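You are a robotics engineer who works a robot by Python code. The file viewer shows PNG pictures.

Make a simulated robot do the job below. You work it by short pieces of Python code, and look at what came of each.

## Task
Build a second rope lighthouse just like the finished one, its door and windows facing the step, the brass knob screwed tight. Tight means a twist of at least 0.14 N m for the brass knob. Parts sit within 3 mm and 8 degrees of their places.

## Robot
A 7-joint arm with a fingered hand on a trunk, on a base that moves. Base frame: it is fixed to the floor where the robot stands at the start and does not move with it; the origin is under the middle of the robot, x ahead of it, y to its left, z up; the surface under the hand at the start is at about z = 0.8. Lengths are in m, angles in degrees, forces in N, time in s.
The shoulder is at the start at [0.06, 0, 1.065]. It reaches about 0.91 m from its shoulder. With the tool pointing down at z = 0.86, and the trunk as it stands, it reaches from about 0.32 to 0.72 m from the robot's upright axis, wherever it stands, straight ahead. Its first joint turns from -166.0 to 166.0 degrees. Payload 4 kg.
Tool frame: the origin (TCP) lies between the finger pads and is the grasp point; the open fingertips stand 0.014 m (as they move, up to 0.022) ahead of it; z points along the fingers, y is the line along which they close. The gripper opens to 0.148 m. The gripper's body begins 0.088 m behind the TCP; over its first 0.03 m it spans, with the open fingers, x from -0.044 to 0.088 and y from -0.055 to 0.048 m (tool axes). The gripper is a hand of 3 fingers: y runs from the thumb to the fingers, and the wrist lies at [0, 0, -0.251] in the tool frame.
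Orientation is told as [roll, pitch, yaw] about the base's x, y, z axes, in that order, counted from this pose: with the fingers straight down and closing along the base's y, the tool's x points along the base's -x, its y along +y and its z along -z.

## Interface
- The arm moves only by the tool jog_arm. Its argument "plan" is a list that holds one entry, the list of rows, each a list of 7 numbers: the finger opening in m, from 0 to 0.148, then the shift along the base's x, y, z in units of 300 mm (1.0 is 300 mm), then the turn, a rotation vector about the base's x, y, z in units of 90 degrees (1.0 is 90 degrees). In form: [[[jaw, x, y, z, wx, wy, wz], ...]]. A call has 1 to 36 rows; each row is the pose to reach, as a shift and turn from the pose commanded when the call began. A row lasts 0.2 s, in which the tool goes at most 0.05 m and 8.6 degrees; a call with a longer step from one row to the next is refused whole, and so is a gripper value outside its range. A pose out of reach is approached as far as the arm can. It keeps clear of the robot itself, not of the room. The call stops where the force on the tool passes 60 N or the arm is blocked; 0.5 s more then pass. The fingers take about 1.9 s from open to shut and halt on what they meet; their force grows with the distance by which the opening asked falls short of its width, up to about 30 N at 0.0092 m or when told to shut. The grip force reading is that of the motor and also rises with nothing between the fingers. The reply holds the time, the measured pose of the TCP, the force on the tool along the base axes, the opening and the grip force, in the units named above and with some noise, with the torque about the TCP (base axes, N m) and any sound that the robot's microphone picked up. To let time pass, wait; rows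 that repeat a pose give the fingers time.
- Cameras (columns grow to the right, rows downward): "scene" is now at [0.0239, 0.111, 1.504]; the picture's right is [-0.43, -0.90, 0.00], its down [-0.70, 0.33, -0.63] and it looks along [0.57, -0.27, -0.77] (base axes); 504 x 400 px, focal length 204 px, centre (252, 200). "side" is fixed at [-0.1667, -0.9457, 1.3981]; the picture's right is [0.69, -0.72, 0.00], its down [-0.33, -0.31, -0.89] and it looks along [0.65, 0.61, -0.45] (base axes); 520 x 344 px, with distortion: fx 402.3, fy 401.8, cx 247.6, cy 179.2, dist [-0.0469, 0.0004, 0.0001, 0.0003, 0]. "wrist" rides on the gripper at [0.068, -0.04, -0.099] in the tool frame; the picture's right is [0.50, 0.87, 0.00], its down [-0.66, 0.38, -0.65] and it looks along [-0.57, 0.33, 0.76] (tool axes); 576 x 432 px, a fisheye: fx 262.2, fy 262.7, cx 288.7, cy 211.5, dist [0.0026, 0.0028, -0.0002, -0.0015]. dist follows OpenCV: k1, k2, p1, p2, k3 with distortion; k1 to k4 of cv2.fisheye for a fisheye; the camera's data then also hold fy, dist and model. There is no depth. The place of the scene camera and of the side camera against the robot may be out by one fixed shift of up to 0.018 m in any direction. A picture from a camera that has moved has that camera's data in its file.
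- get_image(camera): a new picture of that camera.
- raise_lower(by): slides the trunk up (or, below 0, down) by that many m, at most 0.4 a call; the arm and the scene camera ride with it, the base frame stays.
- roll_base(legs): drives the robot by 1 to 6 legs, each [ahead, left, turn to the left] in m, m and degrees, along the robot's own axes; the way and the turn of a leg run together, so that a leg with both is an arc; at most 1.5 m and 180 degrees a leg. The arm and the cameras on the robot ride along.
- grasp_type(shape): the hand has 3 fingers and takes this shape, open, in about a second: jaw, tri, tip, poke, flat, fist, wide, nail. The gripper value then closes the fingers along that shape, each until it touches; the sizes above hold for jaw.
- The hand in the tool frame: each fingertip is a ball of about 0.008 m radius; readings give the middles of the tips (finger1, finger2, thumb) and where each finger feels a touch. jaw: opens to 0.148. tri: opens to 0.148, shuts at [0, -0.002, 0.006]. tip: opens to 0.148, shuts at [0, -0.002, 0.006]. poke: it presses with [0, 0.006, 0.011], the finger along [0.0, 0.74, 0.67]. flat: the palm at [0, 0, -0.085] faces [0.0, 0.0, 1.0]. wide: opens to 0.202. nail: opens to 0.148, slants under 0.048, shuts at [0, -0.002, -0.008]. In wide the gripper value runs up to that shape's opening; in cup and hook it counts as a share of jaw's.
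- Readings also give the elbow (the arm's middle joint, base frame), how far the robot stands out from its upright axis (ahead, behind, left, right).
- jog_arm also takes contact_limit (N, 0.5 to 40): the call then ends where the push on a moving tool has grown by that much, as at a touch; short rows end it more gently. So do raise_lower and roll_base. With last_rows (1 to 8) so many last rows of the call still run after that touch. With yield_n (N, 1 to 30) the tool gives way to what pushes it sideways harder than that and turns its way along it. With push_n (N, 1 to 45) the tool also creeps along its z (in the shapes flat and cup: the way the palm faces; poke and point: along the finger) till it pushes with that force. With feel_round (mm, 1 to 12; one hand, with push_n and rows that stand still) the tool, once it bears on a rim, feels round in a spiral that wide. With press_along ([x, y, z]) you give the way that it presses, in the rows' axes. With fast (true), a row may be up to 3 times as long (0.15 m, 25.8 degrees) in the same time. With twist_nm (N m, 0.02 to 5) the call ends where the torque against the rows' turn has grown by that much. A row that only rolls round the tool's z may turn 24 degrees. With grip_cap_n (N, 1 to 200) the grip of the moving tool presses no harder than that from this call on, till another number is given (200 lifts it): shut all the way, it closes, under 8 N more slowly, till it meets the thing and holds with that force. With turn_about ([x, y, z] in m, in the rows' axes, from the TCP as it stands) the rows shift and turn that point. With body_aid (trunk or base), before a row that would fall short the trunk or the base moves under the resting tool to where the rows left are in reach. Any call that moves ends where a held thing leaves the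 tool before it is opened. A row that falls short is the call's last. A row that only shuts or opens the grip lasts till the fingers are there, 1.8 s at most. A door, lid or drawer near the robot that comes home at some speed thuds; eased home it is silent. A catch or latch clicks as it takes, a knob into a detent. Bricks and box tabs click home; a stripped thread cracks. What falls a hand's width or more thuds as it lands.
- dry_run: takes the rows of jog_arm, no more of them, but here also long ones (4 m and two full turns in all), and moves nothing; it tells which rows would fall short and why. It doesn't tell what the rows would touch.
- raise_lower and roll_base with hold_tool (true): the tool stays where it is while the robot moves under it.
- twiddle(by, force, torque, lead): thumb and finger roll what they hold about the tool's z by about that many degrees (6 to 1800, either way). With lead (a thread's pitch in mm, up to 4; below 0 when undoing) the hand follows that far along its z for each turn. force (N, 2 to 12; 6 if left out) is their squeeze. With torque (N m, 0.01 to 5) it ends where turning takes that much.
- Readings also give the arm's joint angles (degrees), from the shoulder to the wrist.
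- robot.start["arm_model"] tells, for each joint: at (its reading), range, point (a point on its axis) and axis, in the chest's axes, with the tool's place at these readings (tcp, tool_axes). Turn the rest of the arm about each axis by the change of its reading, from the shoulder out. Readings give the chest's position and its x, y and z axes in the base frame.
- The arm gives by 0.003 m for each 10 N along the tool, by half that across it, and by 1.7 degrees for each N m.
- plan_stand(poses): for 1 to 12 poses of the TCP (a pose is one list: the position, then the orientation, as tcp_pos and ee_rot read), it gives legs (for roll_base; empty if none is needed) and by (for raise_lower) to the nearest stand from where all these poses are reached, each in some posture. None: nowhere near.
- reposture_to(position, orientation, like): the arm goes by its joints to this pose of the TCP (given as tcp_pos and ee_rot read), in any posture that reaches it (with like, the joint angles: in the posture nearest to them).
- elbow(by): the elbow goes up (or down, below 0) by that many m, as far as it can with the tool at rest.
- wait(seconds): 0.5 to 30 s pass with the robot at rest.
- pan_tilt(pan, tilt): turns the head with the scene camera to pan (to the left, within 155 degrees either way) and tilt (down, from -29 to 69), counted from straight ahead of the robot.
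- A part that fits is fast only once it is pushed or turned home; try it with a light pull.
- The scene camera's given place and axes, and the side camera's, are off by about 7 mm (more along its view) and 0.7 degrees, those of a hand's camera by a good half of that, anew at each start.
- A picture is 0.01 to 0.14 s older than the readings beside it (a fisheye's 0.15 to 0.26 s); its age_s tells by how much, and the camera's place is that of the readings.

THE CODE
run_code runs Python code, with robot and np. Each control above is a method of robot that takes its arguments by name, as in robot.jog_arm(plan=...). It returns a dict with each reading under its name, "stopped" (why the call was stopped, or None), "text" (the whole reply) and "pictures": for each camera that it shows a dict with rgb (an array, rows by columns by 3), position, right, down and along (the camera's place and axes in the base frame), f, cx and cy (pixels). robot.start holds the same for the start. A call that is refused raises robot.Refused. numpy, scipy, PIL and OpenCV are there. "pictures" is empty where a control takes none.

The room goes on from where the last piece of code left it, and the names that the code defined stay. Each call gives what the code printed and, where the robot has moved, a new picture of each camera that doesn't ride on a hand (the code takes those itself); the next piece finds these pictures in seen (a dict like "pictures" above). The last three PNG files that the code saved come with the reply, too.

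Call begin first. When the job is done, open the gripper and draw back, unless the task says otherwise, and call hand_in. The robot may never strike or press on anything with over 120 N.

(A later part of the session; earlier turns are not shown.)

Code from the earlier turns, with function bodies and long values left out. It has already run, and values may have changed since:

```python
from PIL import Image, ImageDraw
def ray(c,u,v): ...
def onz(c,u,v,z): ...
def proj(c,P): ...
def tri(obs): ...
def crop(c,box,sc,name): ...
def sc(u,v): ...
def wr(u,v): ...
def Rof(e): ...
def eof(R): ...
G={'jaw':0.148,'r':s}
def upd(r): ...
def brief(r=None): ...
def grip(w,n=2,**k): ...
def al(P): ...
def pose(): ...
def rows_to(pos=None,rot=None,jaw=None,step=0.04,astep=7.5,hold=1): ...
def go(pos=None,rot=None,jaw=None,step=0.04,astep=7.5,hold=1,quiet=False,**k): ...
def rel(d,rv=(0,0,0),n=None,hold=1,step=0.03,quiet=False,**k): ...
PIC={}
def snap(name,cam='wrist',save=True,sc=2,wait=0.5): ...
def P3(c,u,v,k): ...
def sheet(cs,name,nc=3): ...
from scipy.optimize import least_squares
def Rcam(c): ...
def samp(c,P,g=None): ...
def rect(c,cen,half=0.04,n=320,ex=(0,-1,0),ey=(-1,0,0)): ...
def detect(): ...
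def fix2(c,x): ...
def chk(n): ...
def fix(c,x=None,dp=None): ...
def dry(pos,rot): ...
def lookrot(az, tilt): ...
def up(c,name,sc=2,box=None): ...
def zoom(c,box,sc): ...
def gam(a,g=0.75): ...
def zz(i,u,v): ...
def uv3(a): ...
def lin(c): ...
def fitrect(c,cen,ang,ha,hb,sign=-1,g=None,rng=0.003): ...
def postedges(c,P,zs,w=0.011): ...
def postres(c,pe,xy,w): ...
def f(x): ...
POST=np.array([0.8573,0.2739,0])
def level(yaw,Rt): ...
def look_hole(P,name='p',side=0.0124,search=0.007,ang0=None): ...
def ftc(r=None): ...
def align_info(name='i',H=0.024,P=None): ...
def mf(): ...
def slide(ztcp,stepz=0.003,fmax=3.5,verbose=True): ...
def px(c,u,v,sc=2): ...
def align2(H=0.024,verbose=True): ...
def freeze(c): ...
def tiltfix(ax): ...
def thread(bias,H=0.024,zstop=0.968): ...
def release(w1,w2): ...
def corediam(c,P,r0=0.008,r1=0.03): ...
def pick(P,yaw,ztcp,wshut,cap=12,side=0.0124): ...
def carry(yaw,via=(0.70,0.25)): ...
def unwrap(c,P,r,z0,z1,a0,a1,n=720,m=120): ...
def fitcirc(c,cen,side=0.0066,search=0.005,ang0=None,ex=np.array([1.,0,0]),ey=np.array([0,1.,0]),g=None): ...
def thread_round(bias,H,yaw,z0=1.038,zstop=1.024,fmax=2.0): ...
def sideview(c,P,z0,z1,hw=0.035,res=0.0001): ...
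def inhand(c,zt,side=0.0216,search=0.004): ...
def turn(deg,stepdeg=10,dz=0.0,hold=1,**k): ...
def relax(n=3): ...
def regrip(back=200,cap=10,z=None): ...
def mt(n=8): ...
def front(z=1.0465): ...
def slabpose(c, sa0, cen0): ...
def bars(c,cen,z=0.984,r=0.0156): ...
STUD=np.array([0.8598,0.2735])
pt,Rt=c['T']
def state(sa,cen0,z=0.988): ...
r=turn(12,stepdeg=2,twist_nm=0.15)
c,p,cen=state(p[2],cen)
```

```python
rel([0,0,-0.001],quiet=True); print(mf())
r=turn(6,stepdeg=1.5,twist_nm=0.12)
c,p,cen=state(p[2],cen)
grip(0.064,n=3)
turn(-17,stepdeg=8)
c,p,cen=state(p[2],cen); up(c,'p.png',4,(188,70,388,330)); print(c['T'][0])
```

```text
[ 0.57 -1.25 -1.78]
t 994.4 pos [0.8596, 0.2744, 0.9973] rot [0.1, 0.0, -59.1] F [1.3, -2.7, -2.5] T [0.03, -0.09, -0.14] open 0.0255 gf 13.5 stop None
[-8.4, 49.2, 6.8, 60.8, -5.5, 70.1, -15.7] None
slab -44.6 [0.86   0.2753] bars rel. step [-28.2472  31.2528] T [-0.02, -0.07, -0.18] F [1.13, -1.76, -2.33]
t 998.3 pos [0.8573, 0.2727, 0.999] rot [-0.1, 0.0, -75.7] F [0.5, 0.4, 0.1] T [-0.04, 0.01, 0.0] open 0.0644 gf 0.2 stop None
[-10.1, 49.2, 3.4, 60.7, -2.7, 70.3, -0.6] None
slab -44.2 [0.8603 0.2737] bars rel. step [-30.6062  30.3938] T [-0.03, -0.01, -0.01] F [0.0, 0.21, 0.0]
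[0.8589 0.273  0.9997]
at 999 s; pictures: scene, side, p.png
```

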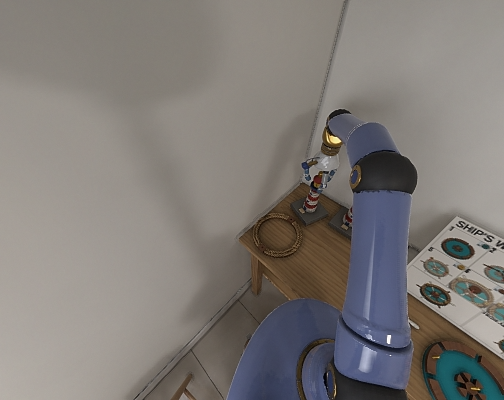

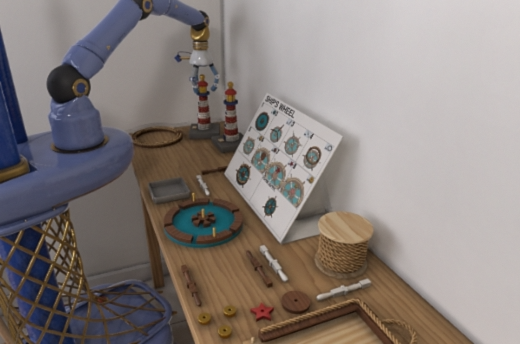

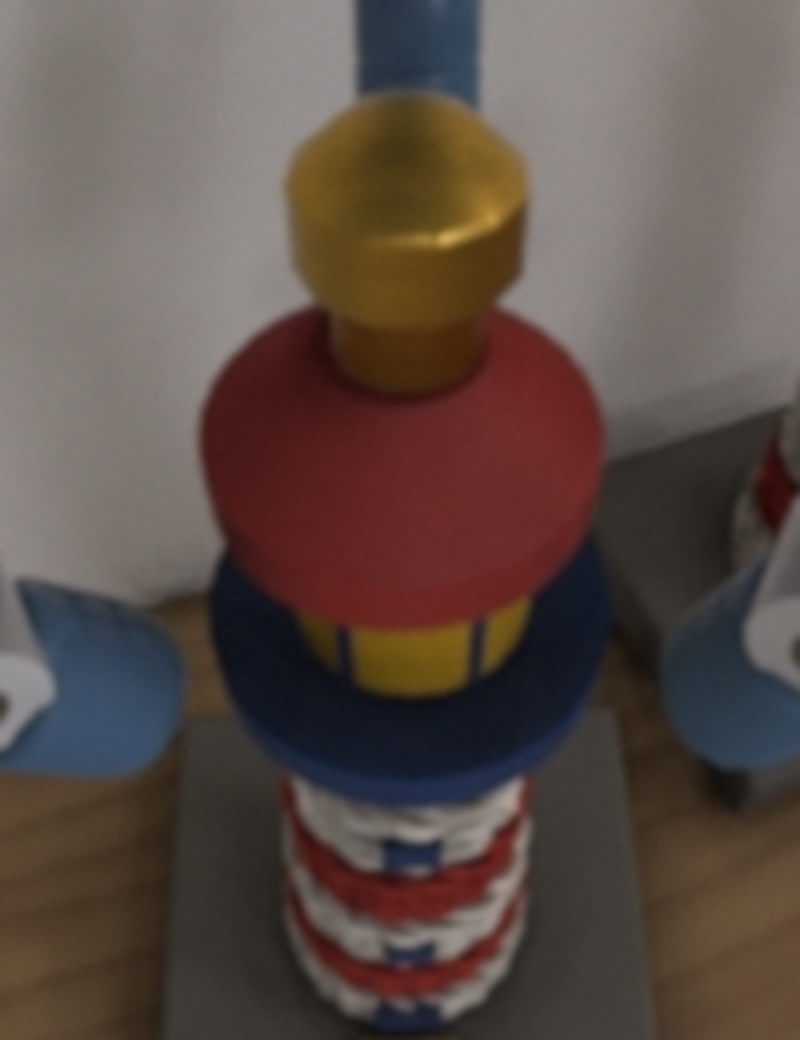

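```python
STUD=np.array([0.8606,0.2735])
grip(0.069,n=2)
pt,Rt=c['T']; rel([*(STUD-pt[:2]),0],level(-75,Rt),quiet=True)
r=rel([0,0,0.9808-pt[2]],step=0.005,contact_limit=3); assert not r['stopped']
r=grip(0.03,n=3,grip_cap_n=12); print(r['opening'],r['grasp_force'],r.get('touch'),r['mean force'])
F=relax(); print(F)
if F[2]<-1: rel([0,0,max(F[2]*0.0004,-0.0012)],quiet=True); print(mf())
c,p,cen=state(p[2],cen)
for k in range(5):
    need=-19.1-p[2]
    if need<1.0: break
    dd=min(need+1.5,9); r=turn(dd,stepdeg=1.5,twist_nm=0.3)
    relax(2); c,p,cen=state(p[2]+dd*0.6,cen)
up(c,'p.png')
```

```text
t 1001.3 pos [0.8585, 0.2738, 0.9799] rot [-0.1, 0.0, -75.1] F [-0.1, 0.1, 0.1] T [0.0, 0.01, -0.02] open 0.069 gf 0.1 stop None
0.0487 12.3 [[0.0227, 0.0143, 0.0057], [-0.0233, 0.0145, 0.0063], [0.0001, -0.0277, 0.006]] [-0.24, -0.16, 0.44]
[-1.08 -0.39 -0.15]
slab -44.3 [0.8596 0.2747] bars rel. step [-29.5661  30.9339] T [-0.01, -0.01, 0.0] F [-0.76, -0.35, 0.01]
t 1008.7 pos [0.8585, 0.2735, 0.9822] rot [-0.3, -0.1, -66.3] F [1.3, 3.0, 5.0] T [-0.06, 0.0, -0.02] open 0.0463 gf 12.5 stop None
[-9.3, 50.7, 5.2, 60.9, -4.4, 68.9, -8.9] None
slab -44.3 [0.8593 0.2737] bars rel. step [-28.5903  31.9097] T [0.02, 0.09, -0.13] F [-0.02, 3.1, 10.03]
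t 1012.9 pos [0.8595, 0.2751, 0.9831] rot [0.0, -0.1, -57.6] F [0.5, 2.7, 6.4] T [-0.14, 0.01, -0.17] open 0.0465 gf 11.8 stop None
[-8.5, 50.6, 7.0, 61.1, -5.9, 68.6, -16.8] None
slab -44.4 [0.8597 0.274 ] bars rel. step [-25.0361  34.9639] T [0.09, 0.05, -0.25] F [-0.25, 2.63, 10.46]
t 1017.2 pos [0.8603, 0.2753, 0.9801] rot [0.0, -0.3, -48.8] F [1.1, -1.1, 5.9] T [0.02, -0.04, -0.38] open 0.0451 gf 12.1 stop None
[-7.6, 50.8, 8.7, 61.3, -7.5, 68.3, -24.7] None
slab -44.5 [0.8605 0.2724] bars rel. step [30.6509] T [-0.1, 0.03, 0.13] F [-1.31, 2.37, 3.98]
t 1021.9 pos [0.8587, 0.278, 0.9797] rot [-0.5, 0.1, -39.4] F [-2.1, 2.7, 3.3] T [-0.03, -0.03, -0.08] open 0.0457 gf 12.0 stop None
[-6.9, 51.4, 10.6, 60.7, -9.1, 69.1, -33.2] None
slab -44.4 [0.8596 0.2735] bars rel. step [32.0804] T [-0.02, -0.03, -0.25] F [1.11, 1.35, 2.5]
t 1026.5 pos [0.8605, 0.276, 0.9784] rot [-0.4, 0.0, -30.9] F [2.3, -3.8, 1.8] T [0.02, -0.03, -0.34] open 0.0456 gf 12.2 stop None
[-6.0, 51.4, 12.3, 60.9, -10.6, 69.0, -40.9] None
slab -44.4 [0.8591 0.2739] bars rel. step [32.1113] T [-0.01, 0.01, -0.13] F [0.53, 0.73, -1.11]
at 1029 s; pictures: scene, side, p.png
```

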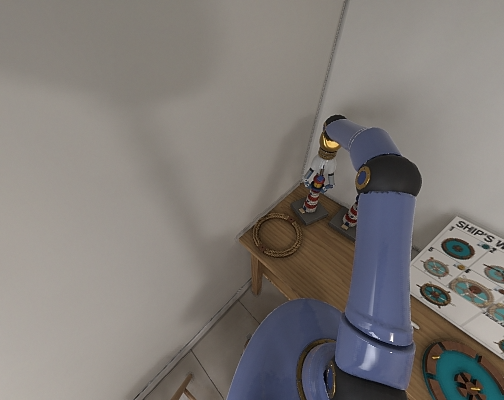

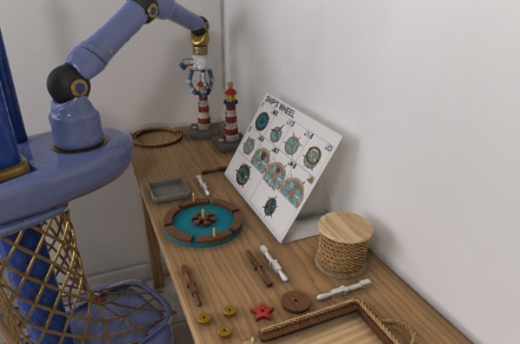

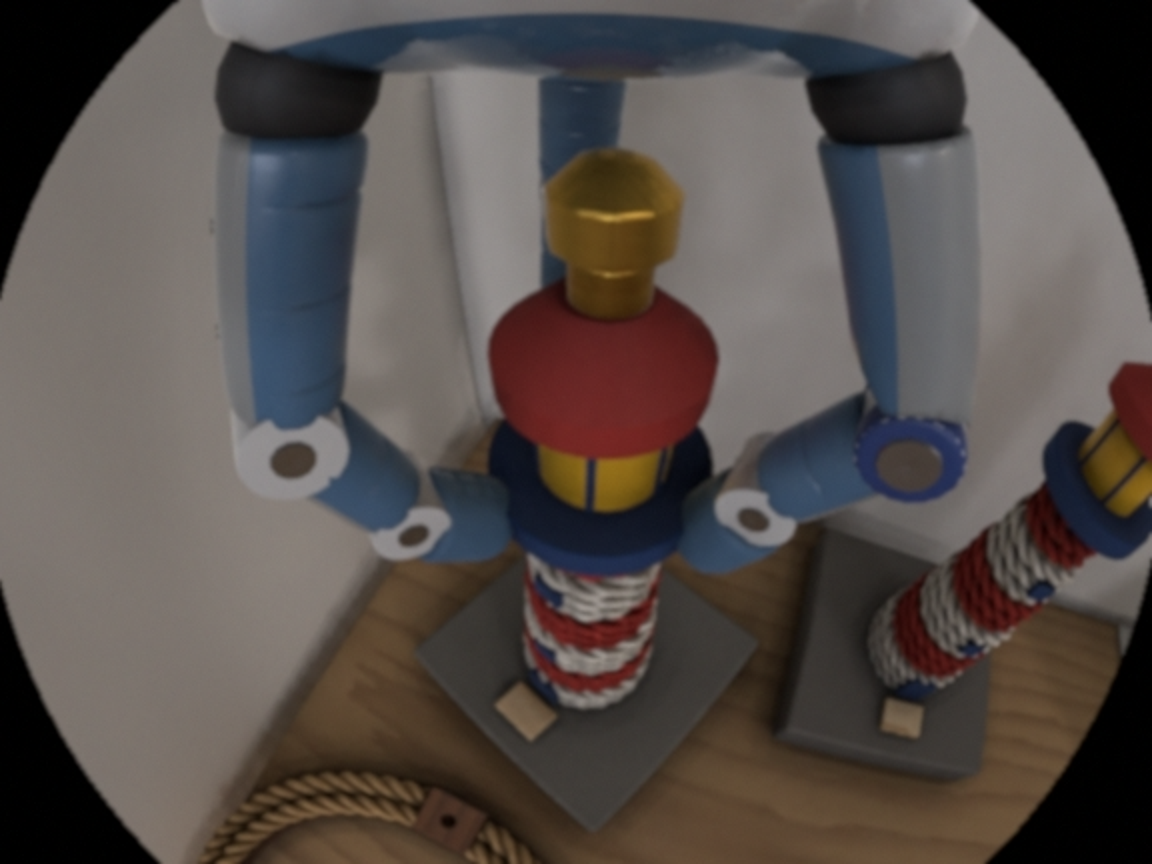

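```python
r=grip(0.069,n=3); print(r['mean force'],r.get('heard'))
turn(-44,stepdeg=10)
c,p,cen=state(-44.4,STUD); up(c,'g.png',3,(168,70,408,370))
pt,Rt=c['T']; print(pt)
rel([*(STUD-pt[:2]),0.9815-pt[2]],level(-75,Rt),quiet=True)
r=grip(0.03,n=3,grip_cap_n=12); print(r['opening'],r['grasp_force'],r.get('touch'),r['mean force'])
r=grip(0.02,n=3,grip_cap_n=24); print(r['opening'],r['grasp_force'],r.get('touch'),r['mean force'])
print(relax(),mt(4),G['r'].get('touch'),G['r']['fingertips'])
c,p,cen=state(-44.4,STUD); up(c,'p.png',3,(168,70,408,370))
```

```text
[0.11, 0.48, -0.13] None
t 1032.6 pos [0.8609, 0.2767, 0.9781] rot [0.0, -0.2, -74.6] F [0.9, -0.1, -0.8] T [-0.03, 0.01, 0.02] open 0.0677 gf 0.1 stop None
[-10.3, 51.0, 3.5, 60.8, -3.0, 68.3, -1.3] None
slab -44.3 [0.8598 0.2737] bars rel. step [-29.5973  30.9027] T [0.0, 0.0, 0.01] F [-0.23, 0.38, 0.04]
[0.8615 0.2762 0.9786]
0.0474 12.3 [[0.0233, 0.0138, 0.0064], [-0.0237, 0.0144, 0.0063], [0.0006, -0.0259, 0.0063]] [-0.65, -0.17, 0.29]
0.0484 23.8 [[0.0227, 0.014, 0.0054], [-0.0231, 0.0141, 0.0053], [-0.0002, -0.026, 0.0056]] [-1.35, -0.65, -0.08]
[ 1.28  0.74 -0.28] (array([0.0175, 0.0025, 0.01  ]), array([-0.635 , -0.5375, -2.6925])) [[0.0232, 0.0144, 0.0045], [-0.0236, 0.0136, 0.0051], [0.0001, -0.0258, 0.0054]] [[0.0274, 0.0163, 0.0053], [-0.0261, 0.0163, 0.0051], [-0.0001, -0.03, 0.0052]]
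slab -44.3 [0.86  0.274] bars rel. step [-28.606  31.894] T [0.01, 0.01, 0.01] F [-0.7, -0.6, -2.73]
at 1042 s; pictures: scene, side, g.png, p.png
```

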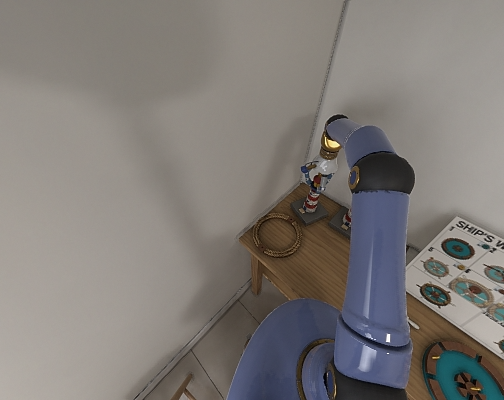

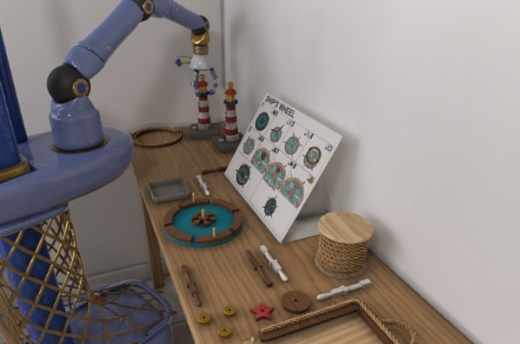

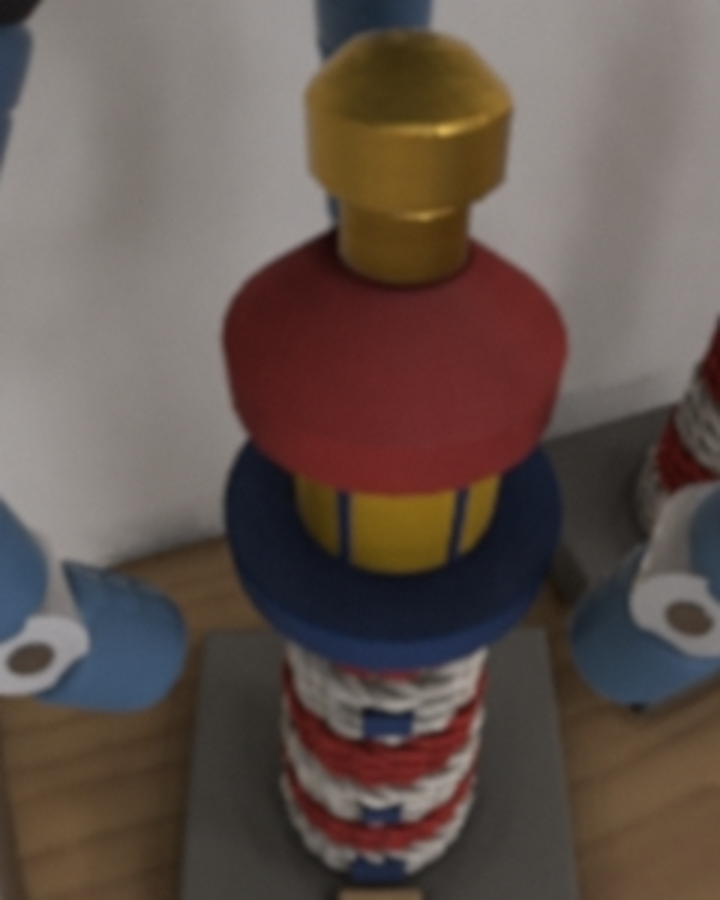

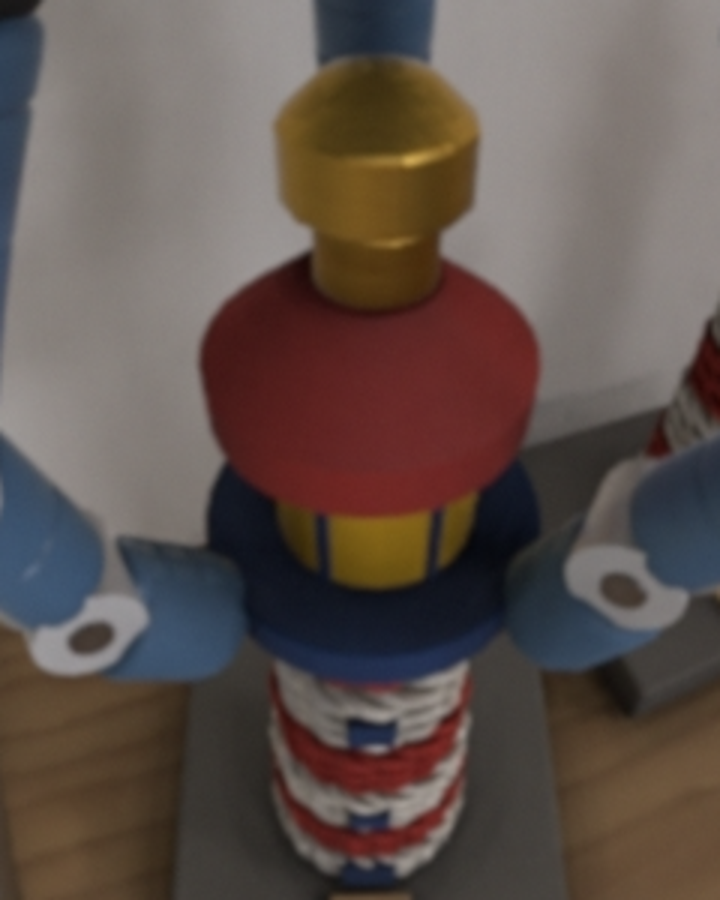

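```python
for k in range(3):
    r=turn(4,stepdeg=1,twist_nm=0.3)
    c,p,cen=state(p[2]+1.5,cen); print('   ',G['r']['opening'],G['r'].get('touch'))
    if abs(G['r']['mean force'][2])>6: break
up(c,'p.png',3,(168,70,408,370))
```

```text
t 1043.9 pos [0.859, 0.2739, 0.982] rot [-0.1, 0.0, -71.3] F [-2.6, -0.3, -0.4] T [0.02, -0.04, -0.21] open 0.0479 gf 23.2 stop None
[-9.8, 50.4, 4.2, 61.5, -3.5, 68.3, -4.6] None
slab -44.0 [0.8598 0.2732] bars rel. step [-27.9889  32.5111] T [-0.01, 0.0, -0.22] F [-2.28, -0.25, 0.11]
    0.0479 [[0.0224, 0.0156, 0.0055], [-0.024, 0.0146, 0.0052], [0.0002, -0.026, 0.0044]]
t 1045.7 pos [0.8609, 0.273, 0.9822] rot [-0.2, 0.0, -67.4] F [1.3, 0.5, 0.1] T [0.0, -0.03, -0.36] open 0.0481 gf 23.8 stop None
[-9.3, 50.5, 5.0, 61.2, -4.1, 68.5, -8.2] None
slab -41.2 [0.8618 0.2734] bars rel. step [-27.218  33.282] T [-0.01, -0.02, -0.38] F [1.03, -0.1, -0.47]
    0.0481 [[0.0224, 0.0144, 0.0049], [-0.024, 0.0135, 0.0066], [0.0001, -0.0252, 0.004]]
t 1047.4 pos [0.8586, 0.273, 0.9819] rot [-0.2, 0.0, -63.4] F [0.4, 0.8, 0.3] T [0.0, -0.01, -0.41] open 0.0481 gf 23.8 stop None
[-8.9, 50.3, 5.8, 61.6, -4.8, 68.4, -11.8] None
slab -36.8 [0.8596 0.2738] bars rel. step [-27.0326  32.9674] T [-0.01, -0.03, -0.41] F [0.04, 0.6, -0.22]
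    0.0481 [[0.0229, 0.0142, 0.0058], [-0.0232, 0.0141, 0.005], [-0.0003, -0.026, 0.0053]]
at 1048 s; pictures: scene, side, p.png
```

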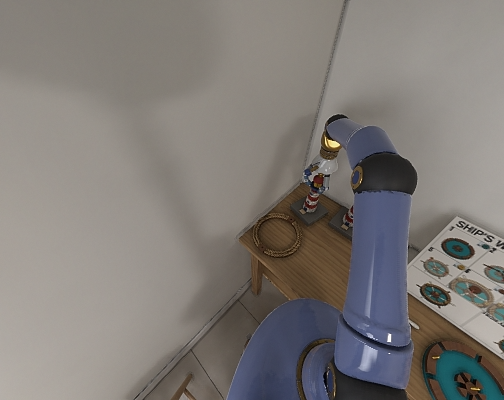

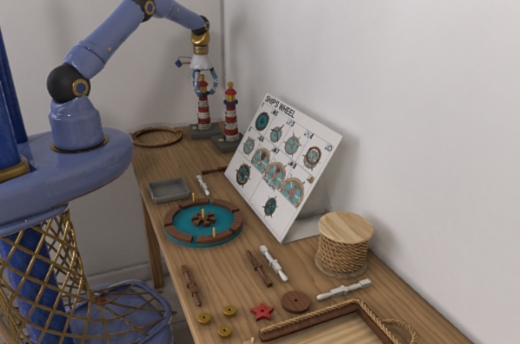

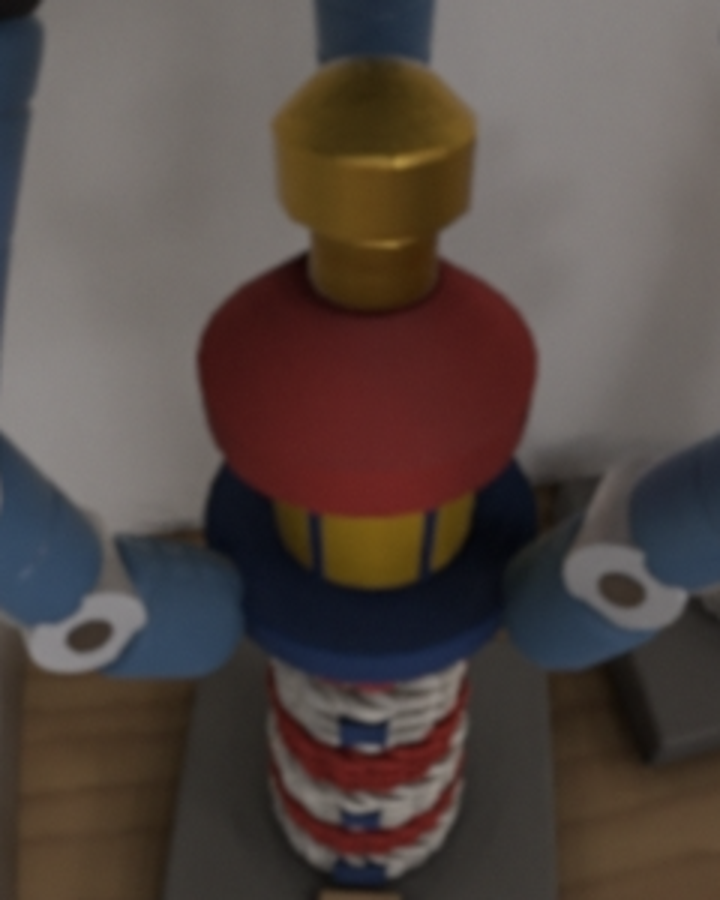

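```python
for k in range(8):
    need=-19.1-p[2]
    if need<0.6: break
    dd=min(need+0.3,4.5); r=turn(dd,stepdeg=1,twist_nm=0.3)
    c,p,cen=state(p[2]+dd*0.9,cen); print('   ',G['r']['opening'])
    if abs(G['r']['mean force'][2])>6: break
r=turn(-3.5,stepdeg=1)
r=grip(0.069,n=3); print(r['mean force'],r.get('heard'))
rel([0,0,0.017],step=0.006,quiet=True)
c,p,cen=state(p[2],cen); up(c,'p.png')
```

```text
t 1049.2 pos [0.8589, 0.2727, 0.9819] rot [-0.4, 0.0, -59.3] F [-0.8, 0.1, -0.2] T [0.0, -0.04, -0.37] open 0.0481 gf 24.4 stop None
[-8.5, 50.6, 6.6, 61.2, -5.5, 68.9, -15.6] None
slab -32.6 [0.8589 0.2733] bars rel. step [-27.1536  33.3464] T [0.03, 0.0, -0.38] F [-1.01, -0.73, -0.42]
    0.0481
t 1051.0 pos [0.8591, 0.273, 0.982] rot [-0.4, 0.1, -54.7] F [-0.3, 0.3, 0.6] T [0.01, -0.01, -0.33] open 0.0481 gf 23.8 stop None
[-8.0, 50.7, 7.6, 61.0, -6.3, 69.0, -19.8] None
slab -28.0 [0.8589 0.2743] bars rel. step [-27.0156  32.9844] T [0.02, -0.04, -0.35] F [-0.92, 0.0, -0.22]
    0.0481
t 1052.8 pos [0.8584, 0.2734, 0.982] rot [-0.3, 0.1, -49.8] F [1.0, -0.3, -0.5] T [0.02, -0.03, -0.25] open 0.0481 gf 23.8 stop None
[-7.5, 50.5, 8.5, 61.5, -7.1, 68.8, -24.1] None
slab -21.2 [0.8589 0.2745] bars rel. step [-27.36  33.14] T [0.03, 0.01, -0.17] F [1.2, 0.17, -0.1]
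    0.0482
t 1054.4 pos [0.8586, 0.273, 0.9822] rot [-0.2, 0.2, -47.1] F [-1.1, -0.3, 0.4] T [-0.01, 0.03, -0.14] open 0.0476 gf 24.0 stop None
[-7.2, 50.7, 9.1, 61.3, -7.5, 68.9, -26.8] None
slab -17.5 [0.8595 0.275 ] bars rel. step [-27.5395  33.4605] T [0.04, 0.04, -0.05] F [-0.6, -0.06, 0.2]
    0.0476
t 1056.3 pos [0.8589, 0.2732, 0.9822] rot [-0.2, 0.1, -49.9] F [-0.6, 0.2, -0.9] T [-0.05, 0.07, 0.19] open 0.0476 gf 24.1 stop None
[-7.5, 50.6, 8.5, 61.4, -7.0, 68.7, -24.1] None
[-0.36, -0.15, -0.74] None
slab -17.4 [0.86   0.2759] bars rel. step [-27.9059  33.0941] T [-0.03, -0.02, 0.01] F [-0.25, -0.1, -0.11]
at 1060 s; pictures: scene, side, p.png
```

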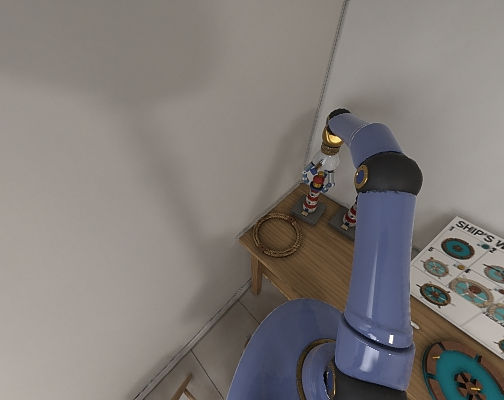

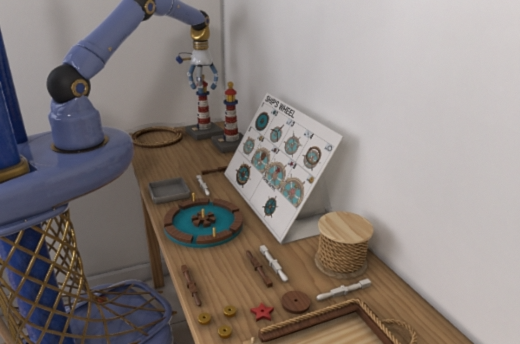

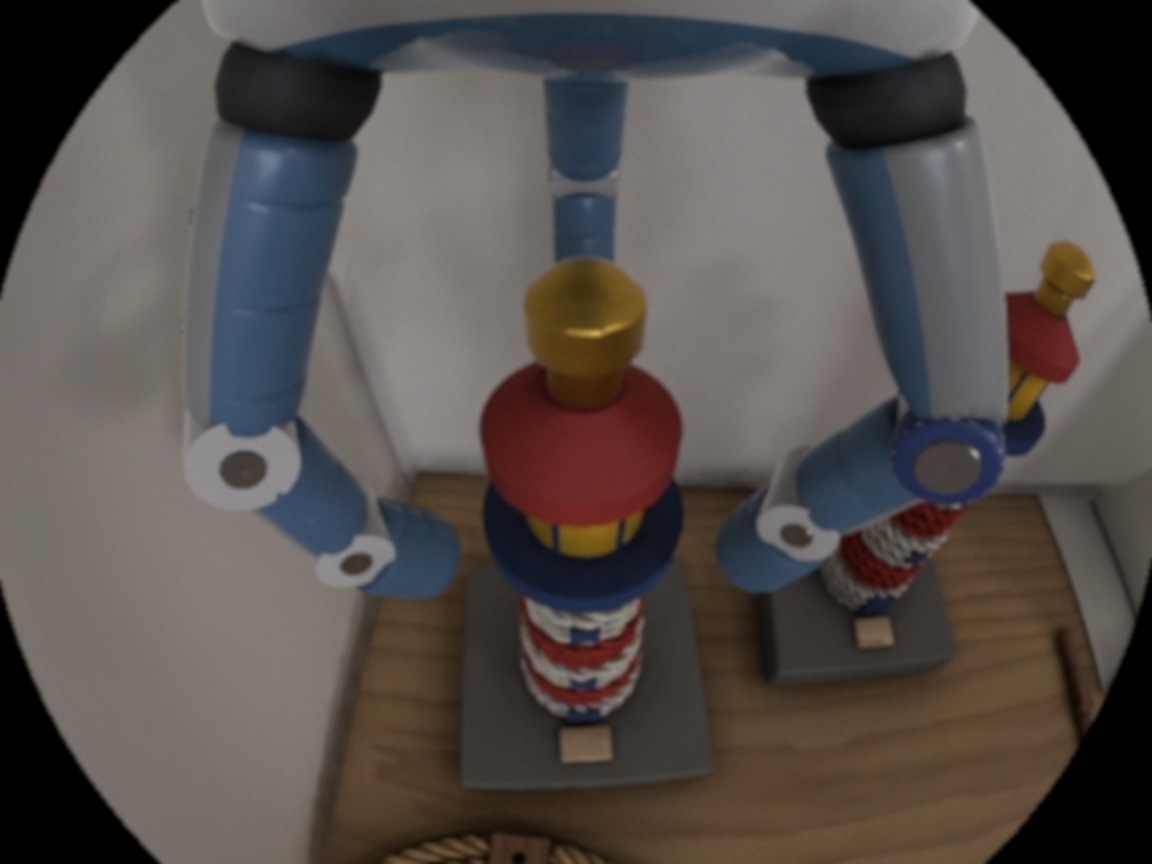

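```python
STUD=np.array([0.8602,0.2746])
rel([0,0,0.046],step=0.012,quiet=True)
grip(0.032,n=2)
turn(20,stepdeg=10)
c=fix(snap('k',save=False)); pt,Rt=c['T']
rel([*(STUD-pt[:2]),1.0445-pt[2]],level(-30,Rt),quiet=True)
T0,F0=mt(10); print('free',T0,F0)
r=grip(0.0,n=3,grip_cap_n=10); print(r['opening'],r['grasp_force'],r.get('touch'),r['mean force'])
print(relax())
r=grip(0.0,n=3,grip_cap_n=28); print(r['opening'],r['grasp_force'],r.get('touch'),r['mean force'])
def setF(fz,n=5):
    for i in range(n):
        F=mf()
        if np.hypot(*F[:2])<1.0 and abs(F[2]-fz)<1.2: break
        lat=np.clip(F[:2]*0.0002,-0.0006,0.0006)*(np.hypot(*F[:2])>0.8)
        rel([lat[0],lat[1],np.clip((F[2]-fz)*0.00035,-0.001,0.001)],quiet=True)
    return F
print(setF(3.5),G['r']['tcp_pos'],G['r'].get('touch'))
c,p,cen=state(-17.4,STUD,z=0.984); up(c,'p.png',5,(208,90,368,280))
```

```text
t 1064.1 pos [0.8595, 0.2736, 1.0462] rot [0.0, 0.0, -30.2] F [0.3, -0.8, -0.3] T [0.0, 0.01, -0.01] open 0.0332 gf 0.0 stop None
[-6.0, 48.1, 12.5, 55.0, -9.5, 77.8, -42.8] None
free [ 0.004  0.001 -0.011] [-0.011 -0.093 -0.12 ]
0.0147 6.7 [[0.0094, 0.0066, 0.0072], [-0.0105, 0.0078, 0.0055], [-0.0003, -0.0087, 0.0058]] [-0.08, 0.48, 0.28]
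[-0.28  0.19  1.21]
0.0152 19.9 [[0.0097, 0.0066, 0.0055], [-0.0094, 0.0072, 0.0062], [-0.0007, -0.009, 0.0053]] [-0.93, -0.59, 0.13]
[-0.23 -0.32  2.85] [0.8592, 0.273, 1.0433] [[0.01, 0.0073, 0.0053], [-0.0104, 0.0067, 0.0056], [-0.0003, -0.0083, 0.0045]]
slab -17.6 [0.8601 0.2761] bars rel. step [-26.997  32.503] T [0.07, -0.04, -0.03] F [-0.07, -0.52, 2.63]
at 1078 s; pictures: scene, side, p.png
```

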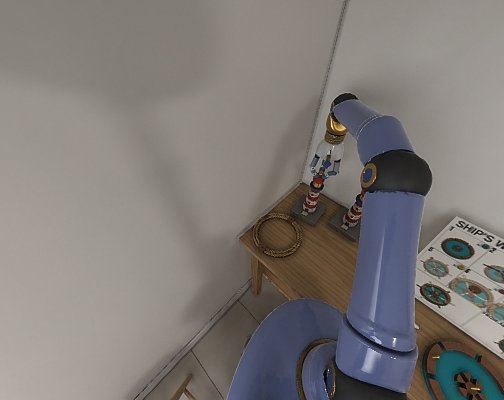

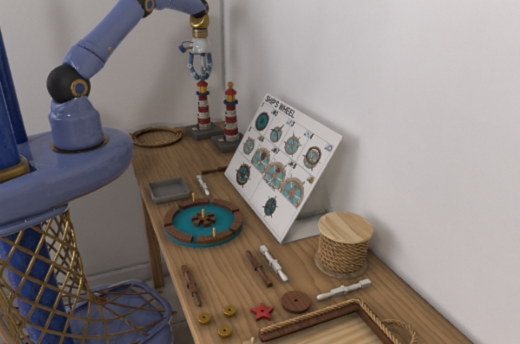

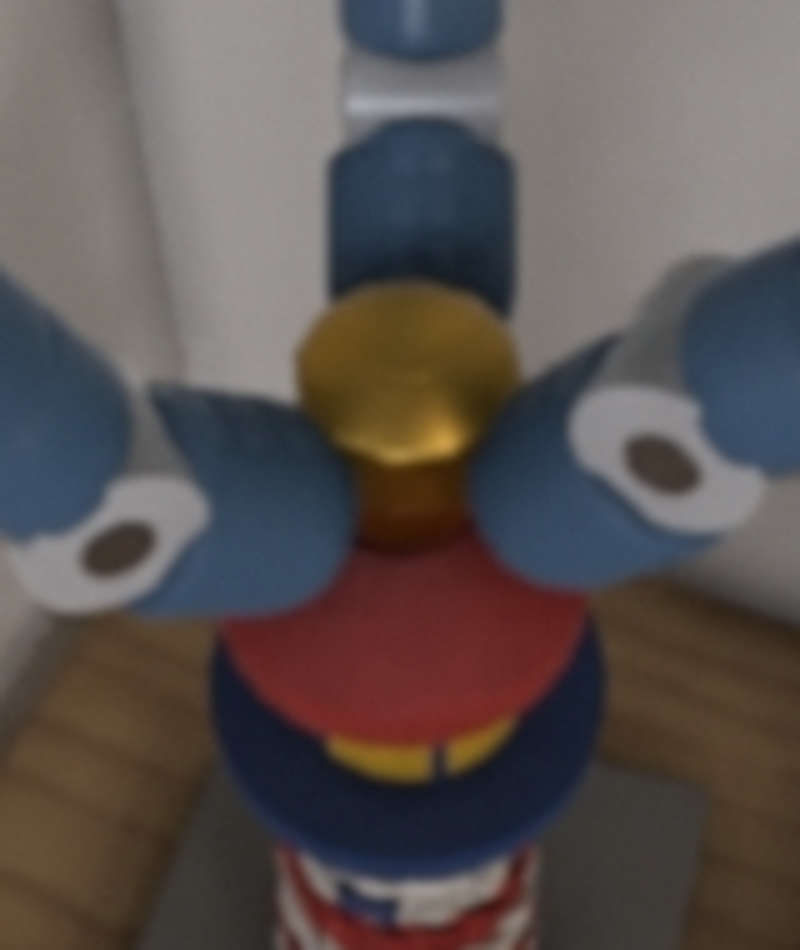

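```python
def tcen():
    Tt=np.array(G['r']['touch'])[:,:2]; M=2*(Tt[1:]-Tt[0]); b=(Tt[1:]**2).sum(1)-(Tt[0]**2).sum(); return np.linalg.solve(M,b)
def tcen_avg(n=4):
    a=[]
    for i in range(n): mf(); a.append(tcen())
    return np.mean(a,0)
q=tcen_avg(); print(q,ftc())
grip(0.032,n=3)
_,Rt=pose(); dd=Rt@np.r_[q-[0,0.0002],0]; rel([dd[0],dd[1],0.0012],quiet=True)
r=grip(0.0,n=3,grip_cap_n=10); print(r['opening'],r['grasp_force'],r['mean force']); print(relax())
r=grip(0.0,n=3,grip_cap_n=28); print(r['opening'],r['grasp_force'],r['mean force'])
print(setF(3.5),G['r']['tcp_pos'],G['r'].get('touch')); print(tcen_avg(),ftc())
c,p,cen=state(-17.4,STUD,z=0.984); frames=[c]
for k in range(4):
    r=turn(-4,stepdeg=1,twist_nm=0.2); t1=r['wrist_torque'][2]
    c,p,cen=state(p[2],cen,z=0.984); frames.append(c); print('  torque',t1,G['r']['wrist_torque'][2],G['r']['grasp_force'],G['r']['opening'])
    if min(t1,G['r']['wrist_torque'][2])>0.18 or r['stopped']: break
Image.fromarray(np.hstack([zoom(x,(258,165,328,255),5)[::-1,::-1] for x in frames])).save('p.png')
```

```text
[-0.0001  0.0018] (array([-0.0004,  0.0027]), np.float64(0.01546783594774314))
0.0179 7.4 [0.06, -0.12, 0.29]
[ 0.25 -0.09 -0.08]
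0.0178 19.9 [0.08, -0.27, -0.17]
[-0.09 -0.41  2.44] [0.8591, 0.2744, 1.0408] [[0.0098, 0.0052, 0.0055], [-0.0099, 0.0047, 0.0049], [-0.0003, -0.01, 0.0051]]
[-0.0005  0.0007] (array([-0.0003,  0.0007]), np.float64(0.015718259028965557))
slab -17.4 [0.8593 0.2758] bars rel. step [-27.9858  32.5142] T [-0.01, 0.01, -0.01] F [-0.08, -0.35, 2.85]
t 1093.0 pos [0.8589, 0.2738, 1.041] rot [0.0, -0.2, -33.8] F [2.3, -0.9, 3.3] T [0.01, 0.04, 0.06] open 0.0184 gf 27.6 stop None
[-6.4, 47.9, 11.7, 56.1, -9.1, 76.7, -39.4] None
slab -17.4 [0.8594 0.2757] bars rel. step [-27.9695  32.5305] T [-0.01, 0.04, 0.05] F [3.2, -0.82, 2.35]
  torque 0.06 0.05 28.1 0.0184
t 1094.6 pos [0.8592, 0.2736, 1.041] rot [0.0, 0.0, -38.0] F [1.6, -1.3, 3.4] T [0.0, 0.07, 0.08] open 0.0184 gf 28.2 stop None
[-6.8, 48.1, 10.9, 55.6, -8.4, 77.0, -35.5] None
slab -17.5 [0.8597 0.2741] bars rel. step [-29.6272  29.8728] T [-0.03, 0.05, 0.08] F [0.9, -1.34, 2.87]
  torque 0.08 0.08 27.5 0.0184
t 1096.3 pos [0.8589, 0.2738, 1.041] rot [-0.3, -0.1, -41.8] F [1.1, -1.5, 3.4] T [-0.01, 0.04, 0.1] open 0.0184 gf 27.7 stop None
[-7.2, 48.1, 10.2, 55.5, -7.9, 77.0, -31.9] None
slab -17.3 [0.859 0.275] bars rel. step [-30.0667  29.9333] T [-0.04, 0.04, 0.07] F [0.65, -1.66, 3.06]
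  torque 0.1 0.07 27.8 0.0184
t 1097.9 pos [0.8588, 0.2737, 1.041] rot [0.0, 0.3, -45.9] F [1.1, -1.1, 2.7] T [-0.01, 0.0, 0.04] open 0.0184 gf 27.8 stop None
[-7.3, 48.0, 9.5, 55.6, -7.0, 77.0, -28.3] None
slab -17.4 [0.8598 0.2749] bars rel. step [-31.9465  28.5535] T [-0.03, -0.01, 0.09] F [1.17, -0.96, 2.62]
  torque 0.04 0.09 28.4 0.0184
at 1098 s; pictures: scene, side, p.png
```

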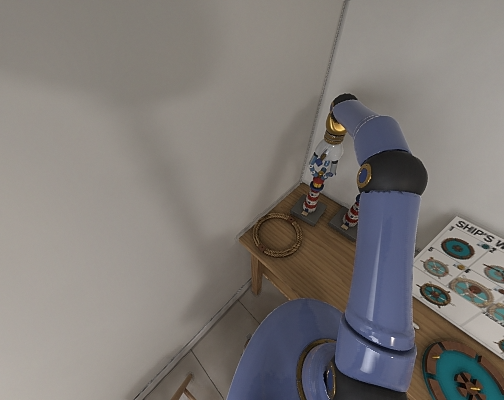

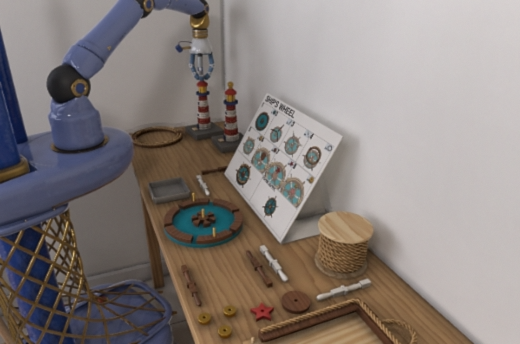

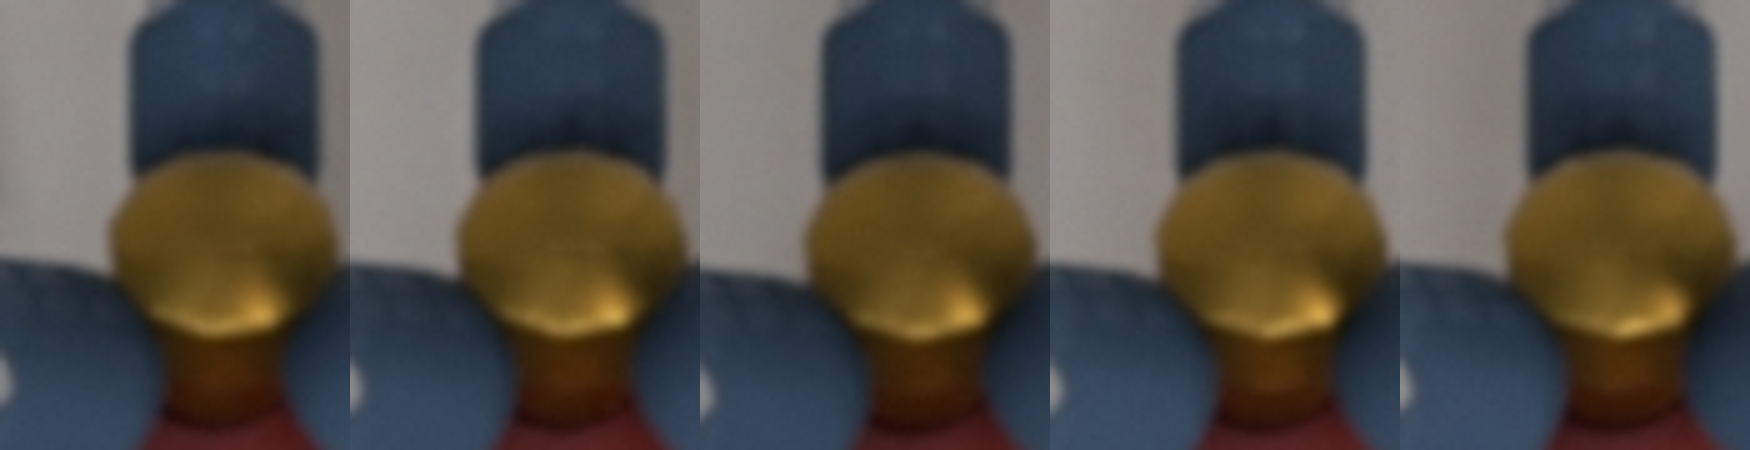

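```python
frames=[c]
for k in range(8):
    r=turn(-5,stepdeg=1.25,twist_nm=0.15); t1=r['wrist_torque'][2]
    c,p,cen=state(p[2],cen,z=0.984); frames.append(c); t2=G['r']['wrist_torque'][2]; print('  torque',t1,t2,G['r']['grasp_force'],G['r']['opening'],r.get('heard'))
    if (t1+t2)/2>0.17 or r['stopped'] or p[2]<-21 or G['r']['opening']<0.0165: break
Image.fromarray(np.hstack([zoom(x,(258,165,328,255),5)[::-1,::-1] for x in frames[::-1][:5][::-1]])).save('p.png')
```

```text
t 1099.9 pos [0.8587, 0.2739, 1.0409] rot [-0.1, 0.1, -50.5] F [0.6, -0.5, 3.9] T [-0.01, 0.01, 0.08] open 0.0185 gf 27.4 stop None
[-7.9, 47.9, 8.5, 55.7, -6.5, 76.9, -23.8] None
slab -17.5 [0.8598 0.2745] bars rel. step [-33.1876  27.3124] T [-0.01, 0.04, 0.06] F [0.44, -1.09, 2.62]
  torque 0.08 0.06 28.0 0.0185 None
t 1102.3 pos [0.8585, 0.2738, 1.0408] rot [0.0, 0.0, -55.8] F [0.8, -0.7, 4.2] T [0.02, 0.0, 0.14] open 0.0189 gf 27.8 stop None
[-8.4, 47.8, 7.5, 56.0, -5.7, 76.5, -19.0] None
slab -17.5 [0.8586 0.2745] bars rel. step [-34.9296  26.5704] T [-0.01, 0.0, 0.17] F [0.53, -1.29, 4.52]
  torque 0.14 0.17 27.7 0.0189 None
t 1104.3 pos [0.8584, 0.2738, 1.0409] rot [0.1, 0.0, -60.6] F [0.4, 1.4, 2.5] T [-0.01, 0.02, 0.17] open 0.0186 gf 28.1 stop None
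[-8.8, 47.6, 6.6, 56.1, -5.0, 76.5, -14.5] None
slab -17.4 [0.86   0.2749] bars rel. step [-34.4027  27.5973] T [-0.03, -0.02, 0.2] F [-0.03, 0.66, 2.44]
  torque 0.17 0.2 28.1 0.0186 None
at 1105 s; pictures: scene, side, p.png
```

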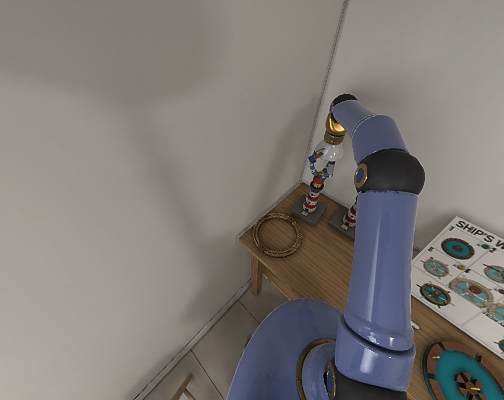

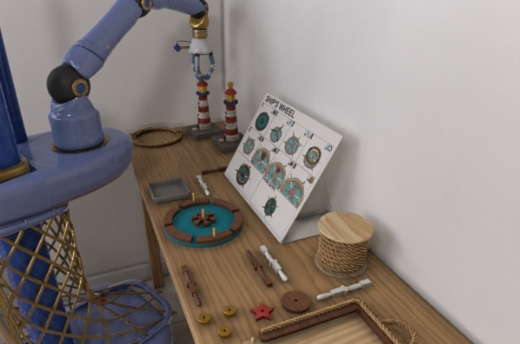

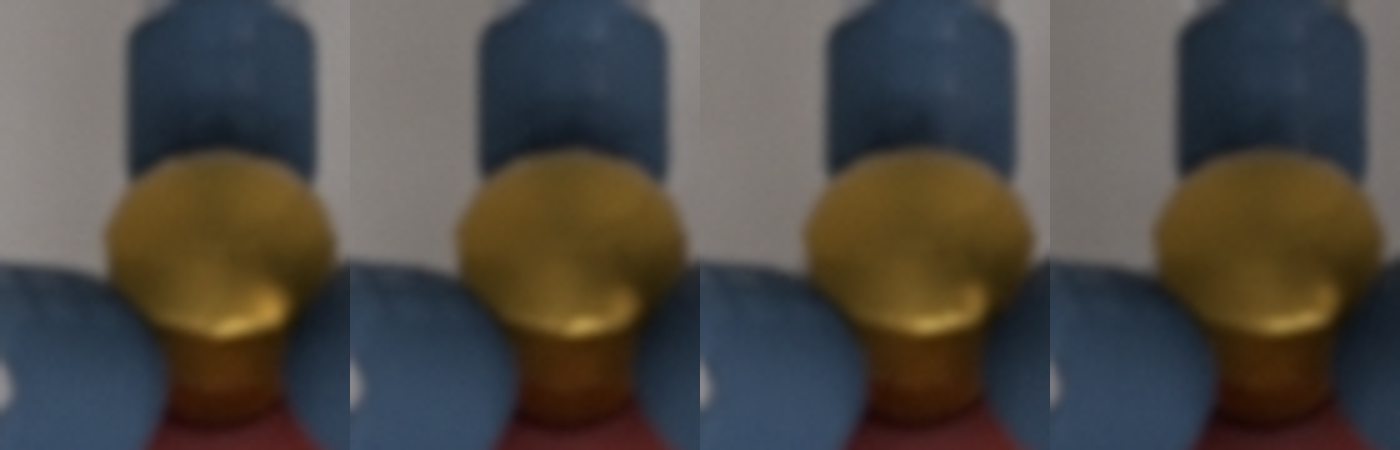

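```python
r=turn(-3,stepdeg=1,twist_nm=0.15); ts_=[r['wrist_torque'][2]]
for i in range(5):
    r=upd(robot.jog_arm(plan=[[[0.0,0,0,0,0,0,0]]])); ts_.append(r['wrist_torque'][2]); print(r['clock'],r['wrist_torque'],r['contact_force'],r['grasp_force'],r.get('heard'))
print(ts_,np.mean(ts_))
c,p,cen=state(p[2],cen,z=0.984); up(c,'p.png',5,(208,90,368,280))
```

```text
t 1106.2 pos [0.8589, 0.2734, 1.0404] rot [0.1, 0.0, -63.6] F [1.1, 0.5, 5.0] T [0.0, -0.01, 0.2] open 0.0186 gf 28.0 stop None
[-9.0, 47.6, 6.0, 56.2, -4.5, 76.3, -11.8] None
1106.8 [0.0, 0.01, 0.14] [0.3, -0.2, 6.0] 28.2 None
1107.5 [0.07, 0.03, 0.18] [0.5, 0.3, 5.8] 27.7 None
1108.2 [0.03, 0.0, 0.18] [-0.1, -0.3, 4.1] 27.8 None
1109.0 [0.03, 0.02, 0.18] [-0.1, 0.2, 4.4] 28.1 None
1109.7 [0.0, 0.01, 0.18] [0.5, -0.1, 4.9] 27.6 None
[0.2, 0.14, 0.18, 0.18, 0.18, 0.18] 0.17666666666666664
slab -17.3 [0.8603 0.2759] bars rel. step [-33.9569  27.0431] T [0.03, -0.01, 0.15] F [0.24, 0.0, 4.71]
at 1110 s; pictures: scene, side, p.png
```

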